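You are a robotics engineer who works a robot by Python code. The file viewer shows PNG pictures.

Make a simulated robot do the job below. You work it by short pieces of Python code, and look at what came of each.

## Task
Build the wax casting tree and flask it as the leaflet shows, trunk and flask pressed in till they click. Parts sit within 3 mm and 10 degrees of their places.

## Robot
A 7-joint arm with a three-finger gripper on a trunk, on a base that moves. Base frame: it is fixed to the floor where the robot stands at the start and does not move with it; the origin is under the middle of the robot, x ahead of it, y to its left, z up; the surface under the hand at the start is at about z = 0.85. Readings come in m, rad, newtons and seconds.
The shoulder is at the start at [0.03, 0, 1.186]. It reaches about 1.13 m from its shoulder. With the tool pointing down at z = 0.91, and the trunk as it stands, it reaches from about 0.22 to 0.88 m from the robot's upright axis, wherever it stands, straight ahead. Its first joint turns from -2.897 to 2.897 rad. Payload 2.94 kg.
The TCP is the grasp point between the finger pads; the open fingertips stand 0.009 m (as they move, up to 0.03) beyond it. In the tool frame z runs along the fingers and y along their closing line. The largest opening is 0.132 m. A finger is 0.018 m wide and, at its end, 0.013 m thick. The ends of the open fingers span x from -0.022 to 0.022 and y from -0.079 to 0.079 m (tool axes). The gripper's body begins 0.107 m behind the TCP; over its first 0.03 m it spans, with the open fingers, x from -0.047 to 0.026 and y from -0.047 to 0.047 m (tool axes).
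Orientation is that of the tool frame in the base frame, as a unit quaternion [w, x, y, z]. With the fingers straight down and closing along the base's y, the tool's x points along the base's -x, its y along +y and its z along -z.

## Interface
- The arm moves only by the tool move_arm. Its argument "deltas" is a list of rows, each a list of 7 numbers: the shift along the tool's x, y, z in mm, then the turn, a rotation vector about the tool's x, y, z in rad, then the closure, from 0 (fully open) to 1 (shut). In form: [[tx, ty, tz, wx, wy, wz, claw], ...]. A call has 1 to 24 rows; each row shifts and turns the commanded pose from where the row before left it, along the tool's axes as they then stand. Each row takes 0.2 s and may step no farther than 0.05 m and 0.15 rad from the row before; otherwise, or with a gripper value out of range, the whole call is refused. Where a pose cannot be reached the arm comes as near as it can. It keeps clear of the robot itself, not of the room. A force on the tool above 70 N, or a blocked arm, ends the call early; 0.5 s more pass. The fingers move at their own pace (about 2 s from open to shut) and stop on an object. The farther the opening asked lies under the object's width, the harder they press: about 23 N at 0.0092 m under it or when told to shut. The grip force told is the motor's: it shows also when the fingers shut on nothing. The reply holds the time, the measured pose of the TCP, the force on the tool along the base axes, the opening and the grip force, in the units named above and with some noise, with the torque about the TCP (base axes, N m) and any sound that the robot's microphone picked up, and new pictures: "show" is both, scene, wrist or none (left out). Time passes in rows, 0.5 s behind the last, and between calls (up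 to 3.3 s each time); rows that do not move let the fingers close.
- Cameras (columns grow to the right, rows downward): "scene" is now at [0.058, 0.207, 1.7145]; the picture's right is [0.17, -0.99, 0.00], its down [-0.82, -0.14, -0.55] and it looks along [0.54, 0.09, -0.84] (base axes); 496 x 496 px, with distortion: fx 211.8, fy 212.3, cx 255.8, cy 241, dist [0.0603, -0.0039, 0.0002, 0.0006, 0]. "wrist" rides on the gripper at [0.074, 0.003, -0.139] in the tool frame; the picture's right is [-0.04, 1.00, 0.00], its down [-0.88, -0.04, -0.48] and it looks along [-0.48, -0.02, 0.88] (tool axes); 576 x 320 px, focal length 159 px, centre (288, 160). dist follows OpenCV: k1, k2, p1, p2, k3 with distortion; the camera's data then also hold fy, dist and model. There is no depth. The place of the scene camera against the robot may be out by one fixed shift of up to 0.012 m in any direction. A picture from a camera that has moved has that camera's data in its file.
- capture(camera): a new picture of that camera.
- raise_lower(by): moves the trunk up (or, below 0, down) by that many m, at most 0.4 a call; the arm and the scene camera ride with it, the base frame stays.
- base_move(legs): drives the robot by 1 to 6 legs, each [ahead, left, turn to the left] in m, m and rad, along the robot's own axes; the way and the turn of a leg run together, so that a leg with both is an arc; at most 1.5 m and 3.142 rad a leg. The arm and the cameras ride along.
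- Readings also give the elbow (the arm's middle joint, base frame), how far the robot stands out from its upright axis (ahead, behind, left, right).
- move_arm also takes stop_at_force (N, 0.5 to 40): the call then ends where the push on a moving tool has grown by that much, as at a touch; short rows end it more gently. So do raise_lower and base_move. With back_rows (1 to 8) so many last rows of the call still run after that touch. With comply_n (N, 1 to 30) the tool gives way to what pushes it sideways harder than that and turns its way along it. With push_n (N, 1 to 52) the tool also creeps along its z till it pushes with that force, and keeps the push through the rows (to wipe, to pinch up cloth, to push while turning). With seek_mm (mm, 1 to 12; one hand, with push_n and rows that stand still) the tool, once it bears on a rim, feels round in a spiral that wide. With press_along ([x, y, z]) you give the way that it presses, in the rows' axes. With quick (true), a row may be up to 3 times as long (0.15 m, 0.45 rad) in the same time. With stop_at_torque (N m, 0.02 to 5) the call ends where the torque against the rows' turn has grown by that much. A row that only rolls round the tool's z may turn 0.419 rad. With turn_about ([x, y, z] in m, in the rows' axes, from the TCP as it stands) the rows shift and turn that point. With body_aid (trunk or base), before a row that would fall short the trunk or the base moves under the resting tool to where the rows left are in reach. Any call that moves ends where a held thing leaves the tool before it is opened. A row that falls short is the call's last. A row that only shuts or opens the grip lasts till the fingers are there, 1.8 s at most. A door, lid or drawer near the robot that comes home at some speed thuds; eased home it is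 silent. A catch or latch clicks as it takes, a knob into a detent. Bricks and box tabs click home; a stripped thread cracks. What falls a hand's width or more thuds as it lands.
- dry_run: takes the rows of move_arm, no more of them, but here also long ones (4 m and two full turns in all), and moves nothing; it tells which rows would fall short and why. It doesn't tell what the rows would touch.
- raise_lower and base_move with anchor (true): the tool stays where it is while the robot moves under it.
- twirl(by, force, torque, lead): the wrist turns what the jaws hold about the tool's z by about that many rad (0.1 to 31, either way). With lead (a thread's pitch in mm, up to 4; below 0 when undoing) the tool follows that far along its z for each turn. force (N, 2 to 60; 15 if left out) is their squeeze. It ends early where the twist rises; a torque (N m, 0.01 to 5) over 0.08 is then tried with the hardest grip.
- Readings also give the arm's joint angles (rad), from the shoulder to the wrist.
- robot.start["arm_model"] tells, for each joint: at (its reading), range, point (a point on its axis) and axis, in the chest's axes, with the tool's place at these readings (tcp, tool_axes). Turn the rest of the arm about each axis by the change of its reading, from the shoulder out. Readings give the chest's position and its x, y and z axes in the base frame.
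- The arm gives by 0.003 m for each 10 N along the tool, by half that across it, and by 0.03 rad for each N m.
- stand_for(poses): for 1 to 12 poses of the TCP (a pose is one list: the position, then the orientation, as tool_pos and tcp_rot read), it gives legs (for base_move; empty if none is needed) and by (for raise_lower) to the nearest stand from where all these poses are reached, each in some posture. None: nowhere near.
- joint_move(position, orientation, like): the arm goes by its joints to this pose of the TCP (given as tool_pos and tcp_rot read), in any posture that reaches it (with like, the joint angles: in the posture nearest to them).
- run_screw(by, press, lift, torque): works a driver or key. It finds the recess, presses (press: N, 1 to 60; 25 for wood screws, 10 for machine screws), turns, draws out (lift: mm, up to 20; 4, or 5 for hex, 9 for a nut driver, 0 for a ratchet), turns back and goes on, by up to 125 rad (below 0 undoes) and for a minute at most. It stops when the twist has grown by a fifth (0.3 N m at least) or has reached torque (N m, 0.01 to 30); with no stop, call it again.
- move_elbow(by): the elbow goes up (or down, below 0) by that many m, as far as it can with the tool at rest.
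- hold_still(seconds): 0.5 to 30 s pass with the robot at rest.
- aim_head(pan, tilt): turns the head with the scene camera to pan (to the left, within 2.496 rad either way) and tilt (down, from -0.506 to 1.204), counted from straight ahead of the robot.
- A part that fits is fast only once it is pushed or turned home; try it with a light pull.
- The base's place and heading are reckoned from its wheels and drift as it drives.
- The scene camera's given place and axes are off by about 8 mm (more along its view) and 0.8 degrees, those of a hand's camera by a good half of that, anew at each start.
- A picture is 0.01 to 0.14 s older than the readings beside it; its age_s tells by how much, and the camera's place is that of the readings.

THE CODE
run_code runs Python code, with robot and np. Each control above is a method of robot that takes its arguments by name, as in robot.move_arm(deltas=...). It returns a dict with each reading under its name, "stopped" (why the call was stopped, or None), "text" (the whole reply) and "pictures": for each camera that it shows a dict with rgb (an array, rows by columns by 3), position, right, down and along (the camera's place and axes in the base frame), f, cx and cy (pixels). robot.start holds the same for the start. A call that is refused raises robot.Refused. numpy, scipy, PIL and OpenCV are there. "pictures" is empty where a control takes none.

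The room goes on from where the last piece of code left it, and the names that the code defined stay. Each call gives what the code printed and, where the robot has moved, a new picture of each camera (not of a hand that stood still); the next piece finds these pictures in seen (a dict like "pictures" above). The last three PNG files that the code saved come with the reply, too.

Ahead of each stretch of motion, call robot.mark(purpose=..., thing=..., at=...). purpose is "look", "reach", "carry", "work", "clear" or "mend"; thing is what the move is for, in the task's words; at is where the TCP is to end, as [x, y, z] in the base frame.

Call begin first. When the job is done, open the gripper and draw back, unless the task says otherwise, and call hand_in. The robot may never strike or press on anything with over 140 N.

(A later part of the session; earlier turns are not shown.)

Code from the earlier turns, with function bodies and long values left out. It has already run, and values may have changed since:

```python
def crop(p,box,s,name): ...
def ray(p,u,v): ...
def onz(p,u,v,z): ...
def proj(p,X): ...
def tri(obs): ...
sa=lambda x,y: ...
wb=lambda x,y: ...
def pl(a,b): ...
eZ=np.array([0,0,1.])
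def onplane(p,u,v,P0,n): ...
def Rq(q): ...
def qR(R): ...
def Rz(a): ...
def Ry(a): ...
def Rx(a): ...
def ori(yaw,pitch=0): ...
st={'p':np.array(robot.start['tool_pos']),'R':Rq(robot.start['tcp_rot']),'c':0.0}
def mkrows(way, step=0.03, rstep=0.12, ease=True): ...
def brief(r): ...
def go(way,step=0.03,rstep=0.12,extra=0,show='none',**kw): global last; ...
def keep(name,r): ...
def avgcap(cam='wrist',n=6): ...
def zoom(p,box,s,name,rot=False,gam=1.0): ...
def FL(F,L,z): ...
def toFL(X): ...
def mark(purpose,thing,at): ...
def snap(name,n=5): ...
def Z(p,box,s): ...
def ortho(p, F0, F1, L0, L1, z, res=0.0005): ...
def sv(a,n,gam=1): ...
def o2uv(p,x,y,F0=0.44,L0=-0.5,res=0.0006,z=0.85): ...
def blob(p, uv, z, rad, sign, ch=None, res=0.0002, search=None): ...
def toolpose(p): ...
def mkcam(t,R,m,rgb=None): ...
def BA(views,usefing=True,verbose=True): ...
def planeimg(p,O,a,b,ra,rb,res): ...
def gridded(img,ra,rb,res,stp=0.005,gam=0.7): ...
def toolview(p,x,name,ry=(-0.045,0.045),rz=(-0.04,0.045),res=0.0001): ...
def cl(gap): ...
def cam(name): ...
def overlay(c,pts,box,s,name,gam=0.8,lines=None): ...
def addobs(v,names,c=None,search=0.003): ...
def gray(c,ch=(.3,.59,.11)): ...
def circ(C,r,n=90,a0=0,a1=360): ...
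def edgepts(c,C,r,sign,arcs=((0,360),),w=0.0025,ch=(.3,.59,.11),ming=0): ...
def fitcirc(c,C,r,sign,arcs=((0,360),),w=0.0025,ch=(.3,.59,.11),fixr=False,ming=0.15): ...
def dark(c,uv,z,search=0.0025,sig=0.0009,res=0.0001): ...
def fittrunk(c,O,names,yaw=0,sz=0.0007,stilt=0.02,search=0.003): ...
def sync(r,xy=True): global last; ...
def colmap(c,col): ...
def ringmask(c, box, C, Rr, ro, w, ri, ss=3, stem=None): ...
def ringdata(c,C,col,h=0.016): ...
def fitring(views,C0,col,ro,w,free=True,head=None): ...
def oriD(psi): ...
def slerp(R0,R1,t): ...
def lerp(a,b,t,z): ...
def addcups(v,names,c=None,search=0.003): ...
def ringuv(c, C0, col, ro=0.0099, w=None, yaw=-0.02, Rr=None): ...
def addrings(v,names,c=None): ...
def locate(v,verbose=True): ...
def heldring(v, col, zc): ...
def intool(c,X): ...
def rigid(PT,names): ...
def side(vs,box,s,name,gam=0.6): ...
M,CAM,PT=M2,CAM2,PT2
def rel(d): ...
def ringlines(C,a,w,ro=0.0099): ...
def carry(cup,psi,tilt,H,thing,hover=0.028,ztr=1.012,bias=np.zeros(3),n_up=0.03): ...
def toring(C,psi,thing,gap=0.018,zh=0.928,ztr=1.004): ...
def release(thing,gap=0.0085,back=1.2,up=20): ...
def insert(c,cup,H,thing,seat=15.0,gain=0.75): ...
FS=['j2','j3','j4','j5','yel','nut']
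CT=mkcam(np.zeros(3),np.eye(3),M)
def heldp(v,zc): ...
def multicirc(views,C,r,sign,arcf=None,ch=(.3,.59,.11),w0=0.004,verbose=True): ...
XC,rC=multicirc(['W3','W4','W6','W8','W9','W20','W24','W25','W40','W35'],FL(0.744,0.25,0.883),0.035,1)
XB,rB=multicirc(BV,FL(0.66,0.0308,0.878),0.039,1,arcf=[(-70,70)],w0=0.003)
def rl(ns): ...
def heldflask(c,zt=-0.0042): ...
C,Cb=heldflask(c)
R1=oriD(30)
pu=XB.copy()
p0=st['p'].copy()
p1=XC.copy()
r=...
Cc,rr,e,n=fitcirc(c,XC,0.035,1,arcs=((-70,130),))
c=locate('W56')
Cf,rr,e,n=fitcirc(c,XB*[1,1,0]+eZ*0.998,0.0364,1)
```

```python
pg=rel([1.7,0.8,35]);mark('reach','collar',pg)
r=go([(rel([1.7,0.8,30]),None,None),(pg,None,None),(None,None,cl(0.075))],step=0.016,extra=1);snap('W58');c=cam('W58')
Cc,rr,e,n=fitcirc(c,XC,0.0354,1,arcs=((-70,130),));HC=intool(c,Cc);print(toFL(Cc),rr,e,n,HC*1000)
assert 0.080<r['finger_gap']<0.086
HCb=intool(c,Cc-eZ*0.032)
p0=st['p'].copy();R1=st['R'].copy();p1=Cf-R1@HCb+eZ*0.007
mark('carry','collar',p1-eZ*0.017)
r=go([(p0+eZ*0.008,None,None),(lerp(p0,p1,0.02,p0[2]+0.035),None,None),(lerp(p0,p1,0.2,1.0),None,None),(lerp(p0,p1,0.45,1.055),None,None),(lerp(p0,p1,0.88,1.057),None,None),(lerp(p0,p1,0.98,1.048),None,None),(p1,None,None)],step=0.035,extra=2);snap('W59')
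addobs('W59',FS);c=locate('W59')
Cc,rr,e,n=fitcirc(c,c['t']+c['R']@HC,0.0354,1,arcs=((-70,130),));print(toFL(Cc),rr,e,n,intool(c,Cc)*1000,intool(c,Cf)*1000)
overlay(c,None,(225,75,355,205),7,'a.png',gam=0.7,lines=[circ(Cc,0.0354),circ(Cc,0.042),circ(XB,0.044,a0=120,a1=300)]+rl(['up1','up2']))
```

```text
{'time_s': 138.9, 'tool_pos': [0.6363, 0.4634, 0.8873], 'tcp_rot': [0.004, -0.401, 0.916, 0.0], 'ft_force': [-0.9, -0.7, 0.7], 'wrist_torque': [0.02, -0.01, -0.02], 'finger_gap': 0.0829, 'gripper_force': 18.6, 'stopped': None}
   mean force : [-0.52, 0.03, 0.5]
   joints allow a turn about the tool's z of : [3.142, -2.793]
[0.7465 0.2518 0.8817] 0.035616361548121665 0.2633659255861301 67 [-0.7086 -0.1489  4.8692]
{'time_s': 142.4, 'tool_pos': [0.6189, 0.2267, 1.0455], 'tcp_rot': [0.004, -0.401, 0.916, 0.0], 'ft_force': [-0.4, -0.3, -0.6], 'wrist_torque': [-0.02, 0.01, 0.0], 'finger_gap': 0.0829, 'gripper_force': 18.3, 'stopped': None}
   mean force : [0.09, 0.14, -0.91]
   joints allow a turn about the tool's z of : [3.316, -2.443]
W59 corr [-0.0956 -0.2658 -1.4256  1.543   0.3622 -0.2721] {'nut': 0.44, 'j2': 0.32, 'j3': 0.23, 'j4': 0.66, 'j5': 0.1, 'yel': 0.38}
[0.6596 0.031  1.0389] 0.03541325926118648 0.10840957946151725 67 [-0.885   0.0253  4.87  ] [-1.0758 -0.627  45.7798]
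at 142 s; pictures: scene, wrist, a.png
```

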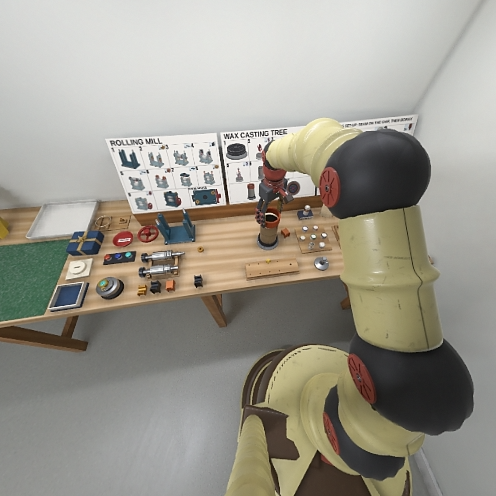

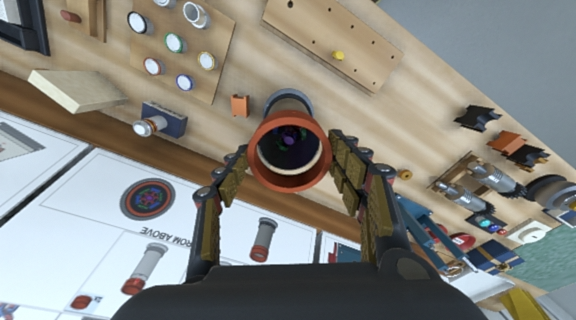

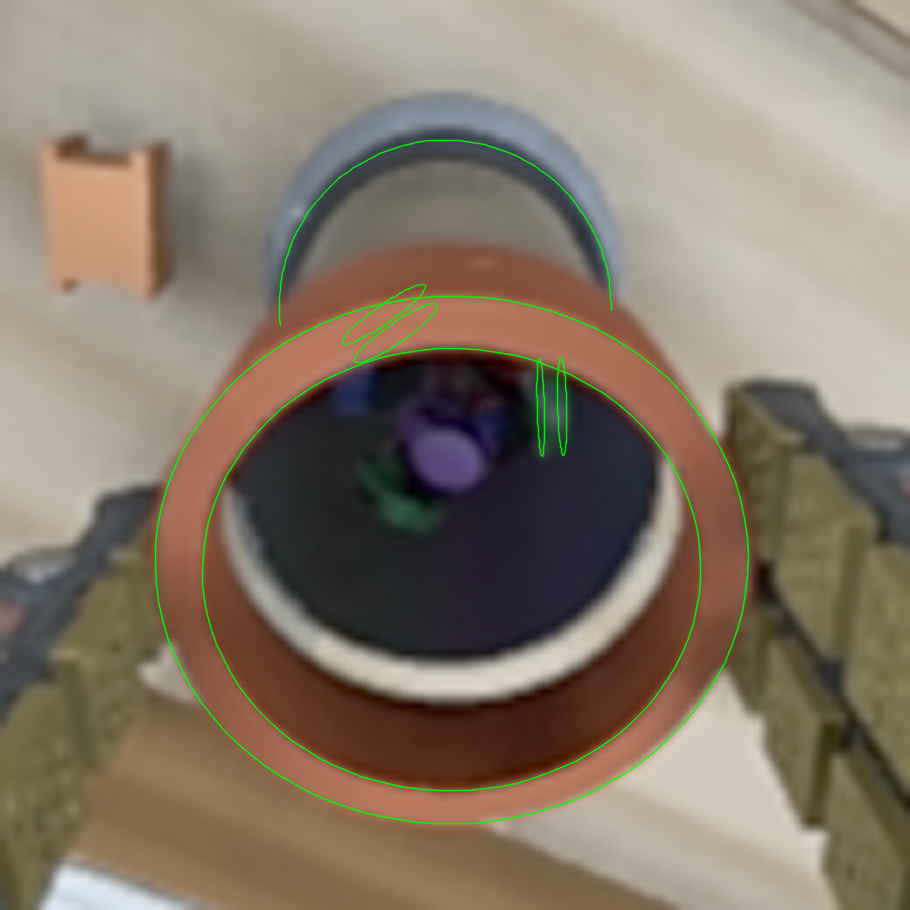

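```python
Cf2,rr,e,n=fitcirc(c,Cf,0.0361,1,arcs=((-50,110),),w=0.002);print('flask',rr,e,n,intool(c,Cf2)*1000)
Cf2,rr,e,n=fitcirc(c,Cf,0.0361,1,arcs=((-50,110),),w=0.002,fixr=True);print('flask',rr,e,n,intool(c,Cf2)*1000)
for zt in [0.0035,0.0049]:
    T=c['t']+c['R']@np.array([-0.0005,0,zt])
    C1,rr,e,n=fitcirc(c,T,0.0417,-1,ch=(1,-.7,-.3),w=0.002);print('top',rr,e,n,intool(c,C1)*1000)
    C2,r2,e,n=fitcirc(c,T-eZ*0.032,rr,-1,arcs=((160,260),),ch=(1,-.7,-.3),w=0.002,fixr=True);print('bot',r2,e,n,intool(c,C2)*1000)
    C3,r2,e,n=fitcirc(c,T-eZ*0.032,0.0385,-1,arcs=((-30,90),),w=0.002,fixr=True);print('skirt',r2,e,n,intool(c,C3)*1000)
```

```text
flask 0.03736571802991719 0.11394019162605518 54 [-0.8897 -0.6827 45.7788]
flask 0.0361 0.21333544722029057 54 [-2.3209 -0.3265 45.7869]
top 0.04172637901111696 0.19623907264541482 120 [0.0386 0.0193 3.4967]
bot 0.04172637901111696 0.12106421550280716 34 [ 0.3473 -0.0433 35.4956]
skirt 0.0385 0.09984775687151351 40 [-0.5115  0.2783 35.5003]
top 0.04214228995088702 0.1979765496190715 120 [-0.6976 -0.0002  4.9012]
bot 0.04214228995088702 0.10377520011965735 34 [-0.3168 -0.0666 36.8996]
skirt 0.0385 0.1051762240554463 40 [-1.4987  0.2564 36.9063]
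at 142 s; pictures: none, as the robot has not moved
```

```python
Rp=st['R'].copy();p1=rel([-0.6,-0.5,3]);p2=rel([-0.6,-0.5,23])
mark('carry','collar',p2)
r=go([(p1,None,None),(p2,None,None)],step=0.003,extra=1,stop_at_force=7);print(r['text']);snap('W60')
addobs('W60',FS);c=locate('W60')
C1,rr,e,n=fitcirc(c,c['t']+c['R']@np.array([0,0,0.0035]),0.0417,-1,ch=(1,-.7,-.3),w=0.003);print('top',rr,e,n,intool(c,C1)*1000,toFL(C1),intool(c,Cf)*1000)
overlay(c,None,(225,75,355,205),7,'a.png',gam=0.7,lines=[circ(C1,0.0417),circ(XB,0.044,a0=120,a1=300)])
```

```text
{'time_s': 144.5, 'tool_pos': [0.6212, 0.2267, 1.0242], 'tcp_rot': [0.004, -0.401, 0.916, 0.0], 'ft_force': [0.0, 0.8, 6.1], 'wrist_torque': [0.05, 0.05, -0.03], 'finger_gap': 0.0829, 'gripper_force': 18.5, 'stopped': None}
   joints allow a turn about the tool's z of : [3.316, -2.443]
time_s: 144.5
tool_pos: [0.6212, 0.2267, 1.0242]
tcp_rot: [0.004, -0.401, 0.916, 0.0]
ft_force: [0.0, 0.8, 6.1]
wrist_torque: [0.05, 0.05, -0.03]
finger_gap: 0.0829
gripper_force: 18.5
joint angles: [-0.363, 0.363, 0.468, 1.4, 0.003, 0.901, -0.463]
elbow: [0.2838, 0.0964, 1.5163]
joints allow a turn about the tool's z of: [3.316, -2.443]
trunk travel left (down, up): [-0.25, 0.29]
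robot x, y, heading: [0.0027, -0.0018, 0.002]
stands out: [0.681, 0.27, 0.289, 0.27]
chest position: [0.0058, 0.0024, 1.1839]
chest axes: [[1.0, 0.0, -0.0045], [0.0, 1.0, -0.0025], [0.0045, 0.0025, 1.0]]
head pan, tilt: [0.166, 0.986]
W60 corr [-0.1034 -0.6474 -1.1595  0.984   0.4398 -1.6912] {'nut': 0.52, 'j2': 0.38, 'j3': 0.38, 'j4': 0.36, 'j5': 0.19, 'yel': 0.19}
top 0.04168648562425475 0.21716791913062652 120 [0.0657 0.0947 3.4994] [0.6601 0.0303 1.0197] [-0.1625  0.2389 25.2226]
at 145 s; pictures: scene, wrist, a.png
```

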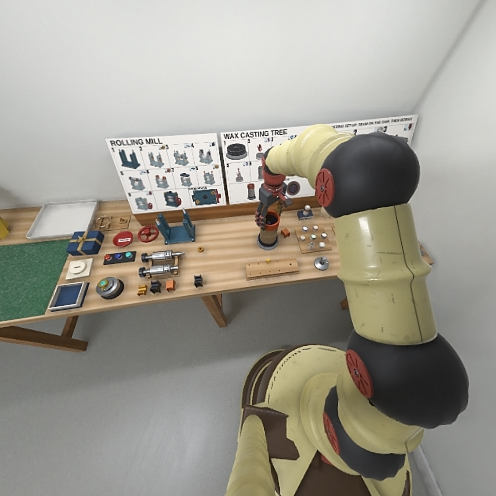

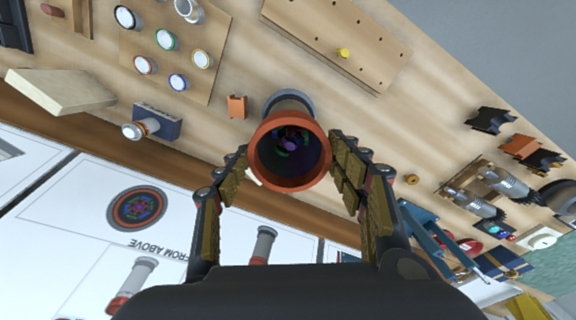

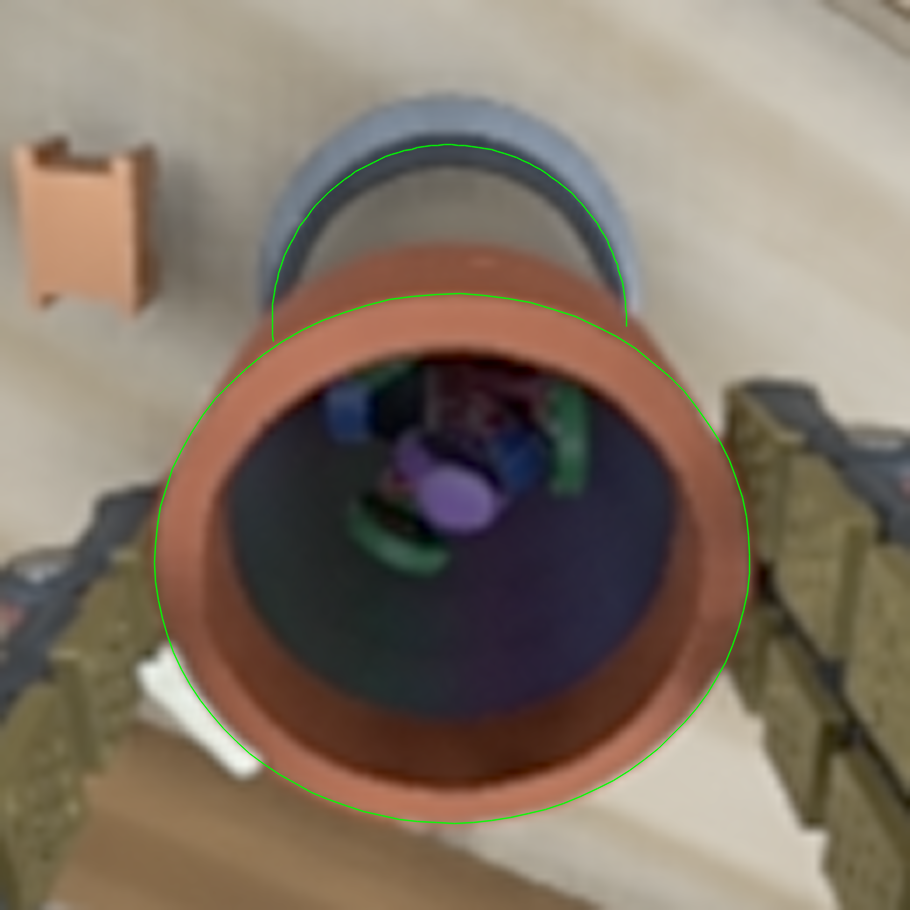

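```python
o,d=ray(*Z(CT,(225,75),7)(452,718));s=(-0.0352-o[0])/d[0];print('collar step at tool z',(o+s*d)*1000)
pe=FL(0.58,0.0,1.11)
mark('clear','collar',pe)
p0=st['p'].copy()
r=go([(rel([0,0,-1.8]),None,None),(None,None,cl(0.11)),(rel([0,0,-12]),None,None),(rel([0,0,-42]),None,0.0),(lerp(p0,pe,0.3,1.09),None,None),(pe,None,None)],extra=1);snap('W61')
addobs('W61',['j1','j2','j3','j4','j5','yel']);c=locate('W61')
C1,rr,e,n=fitcirc(c,FL(0.6601,0.0303,1.0197),0.0417,-1,ch=(1,-.7,-.3),w=0.003);print('collar',toFL(C1),rr,e,n)
overlay(c,None,(200,100,380,250),6,'a.png',gam=0.7,lines=[circ(FL(0.6601,0.0305,1.0197),0.0417),circ(XB,0.044,a0=120,a1=300)])
S=avgcap('scene',5);zoom(S,(180,150,380,300),6,'b.png')
```

```text
collar step at tool z [-35.2     -1.0097  23.8994]
{'time_s': 147.9, 'tool_pos': [0.5528, 0.1733, 1.1109], 'tcp_rot': [0.005, -0.401, 0.916, 0.0], 'ft_force': [-0.3, -0.3, 0.2], 'wrist_torque': [0.04, 0.01, -0.01], 'finger_gap': 0.1317, 'gripper_force': 0.0, 'stopped': None}
   joints allow a turn about the tool's z of : [3.491, -2.443]
W61 corr [-0.2127 -0.5924  0.131  -0.7779  0.3697 -0.1743] {'j1': 1.24, 'j2': 0.21, 'j3': 0.25, 'j4': 1.22, 'j5': 0.18, 'yel': 0.1}
collar [0.6607 0.0305 1.0197] 0.04207035408133496 0.20238214736368818 120
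at 148 s; pictures: scene, wrist, a.png, b.png
```

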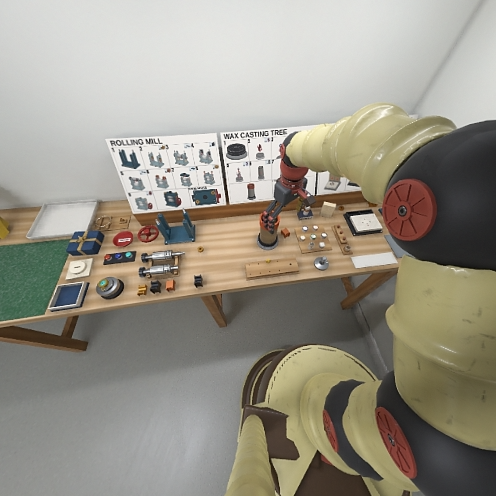

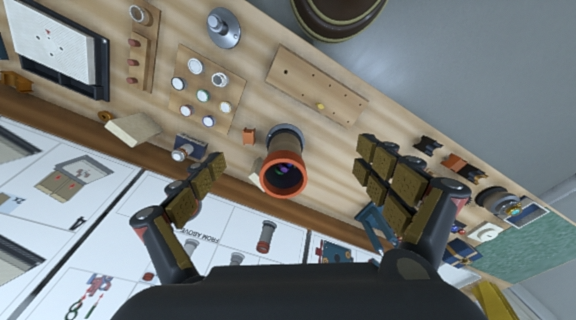

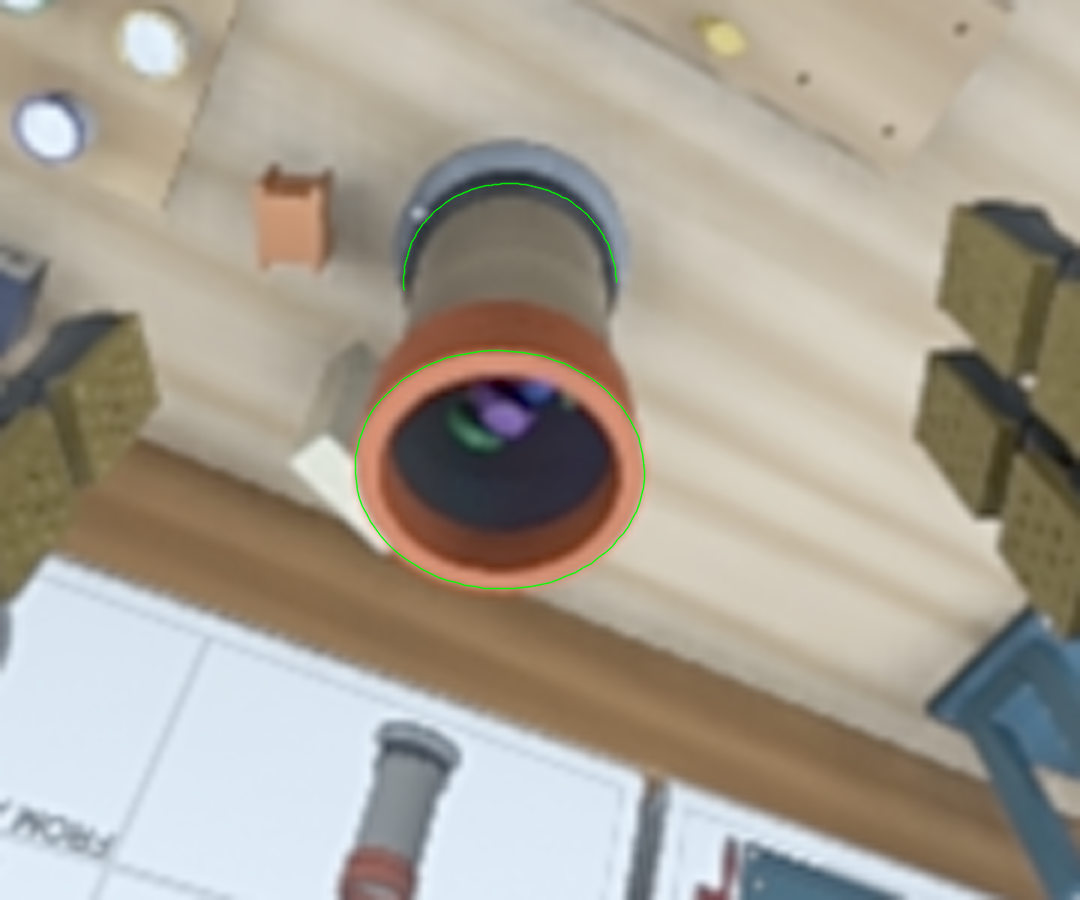

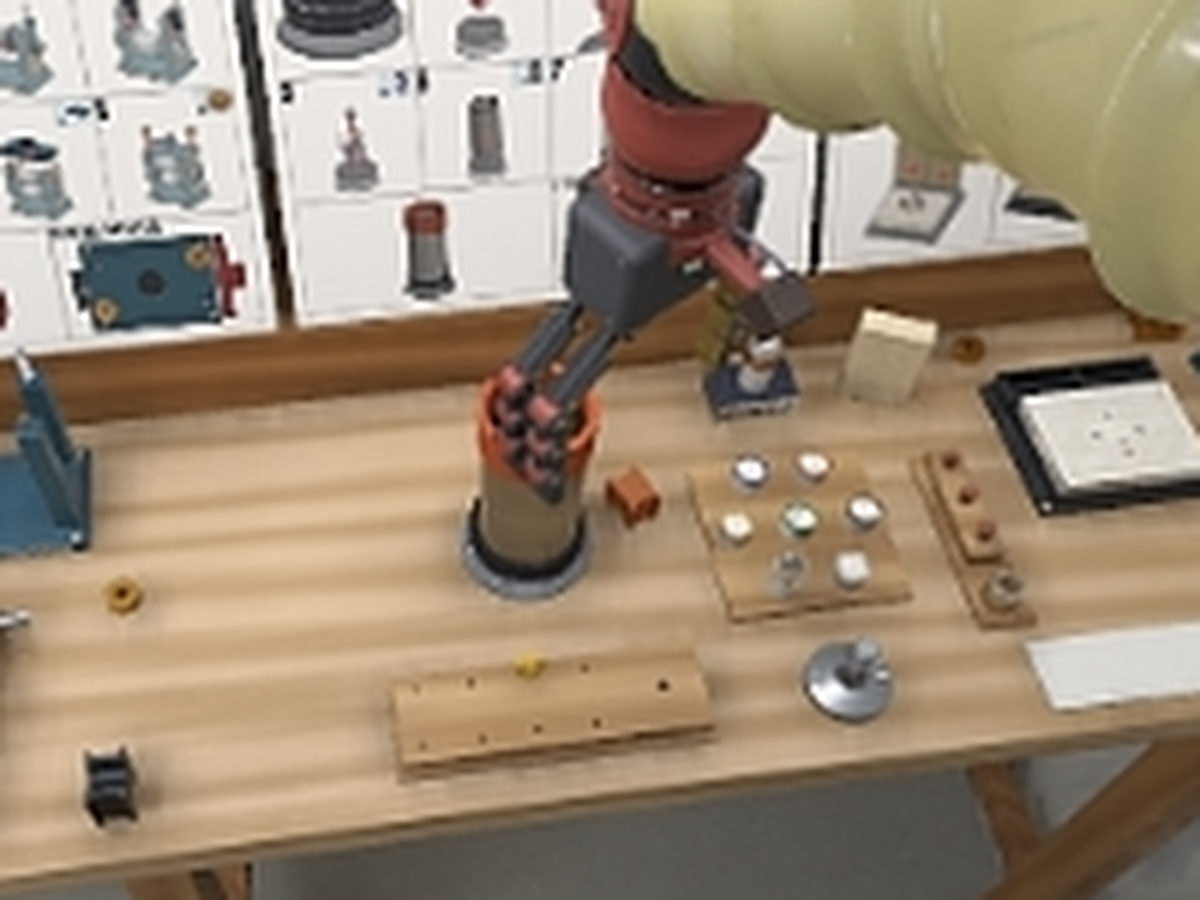

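Request:
hand_in()

```text
Handed in.
```

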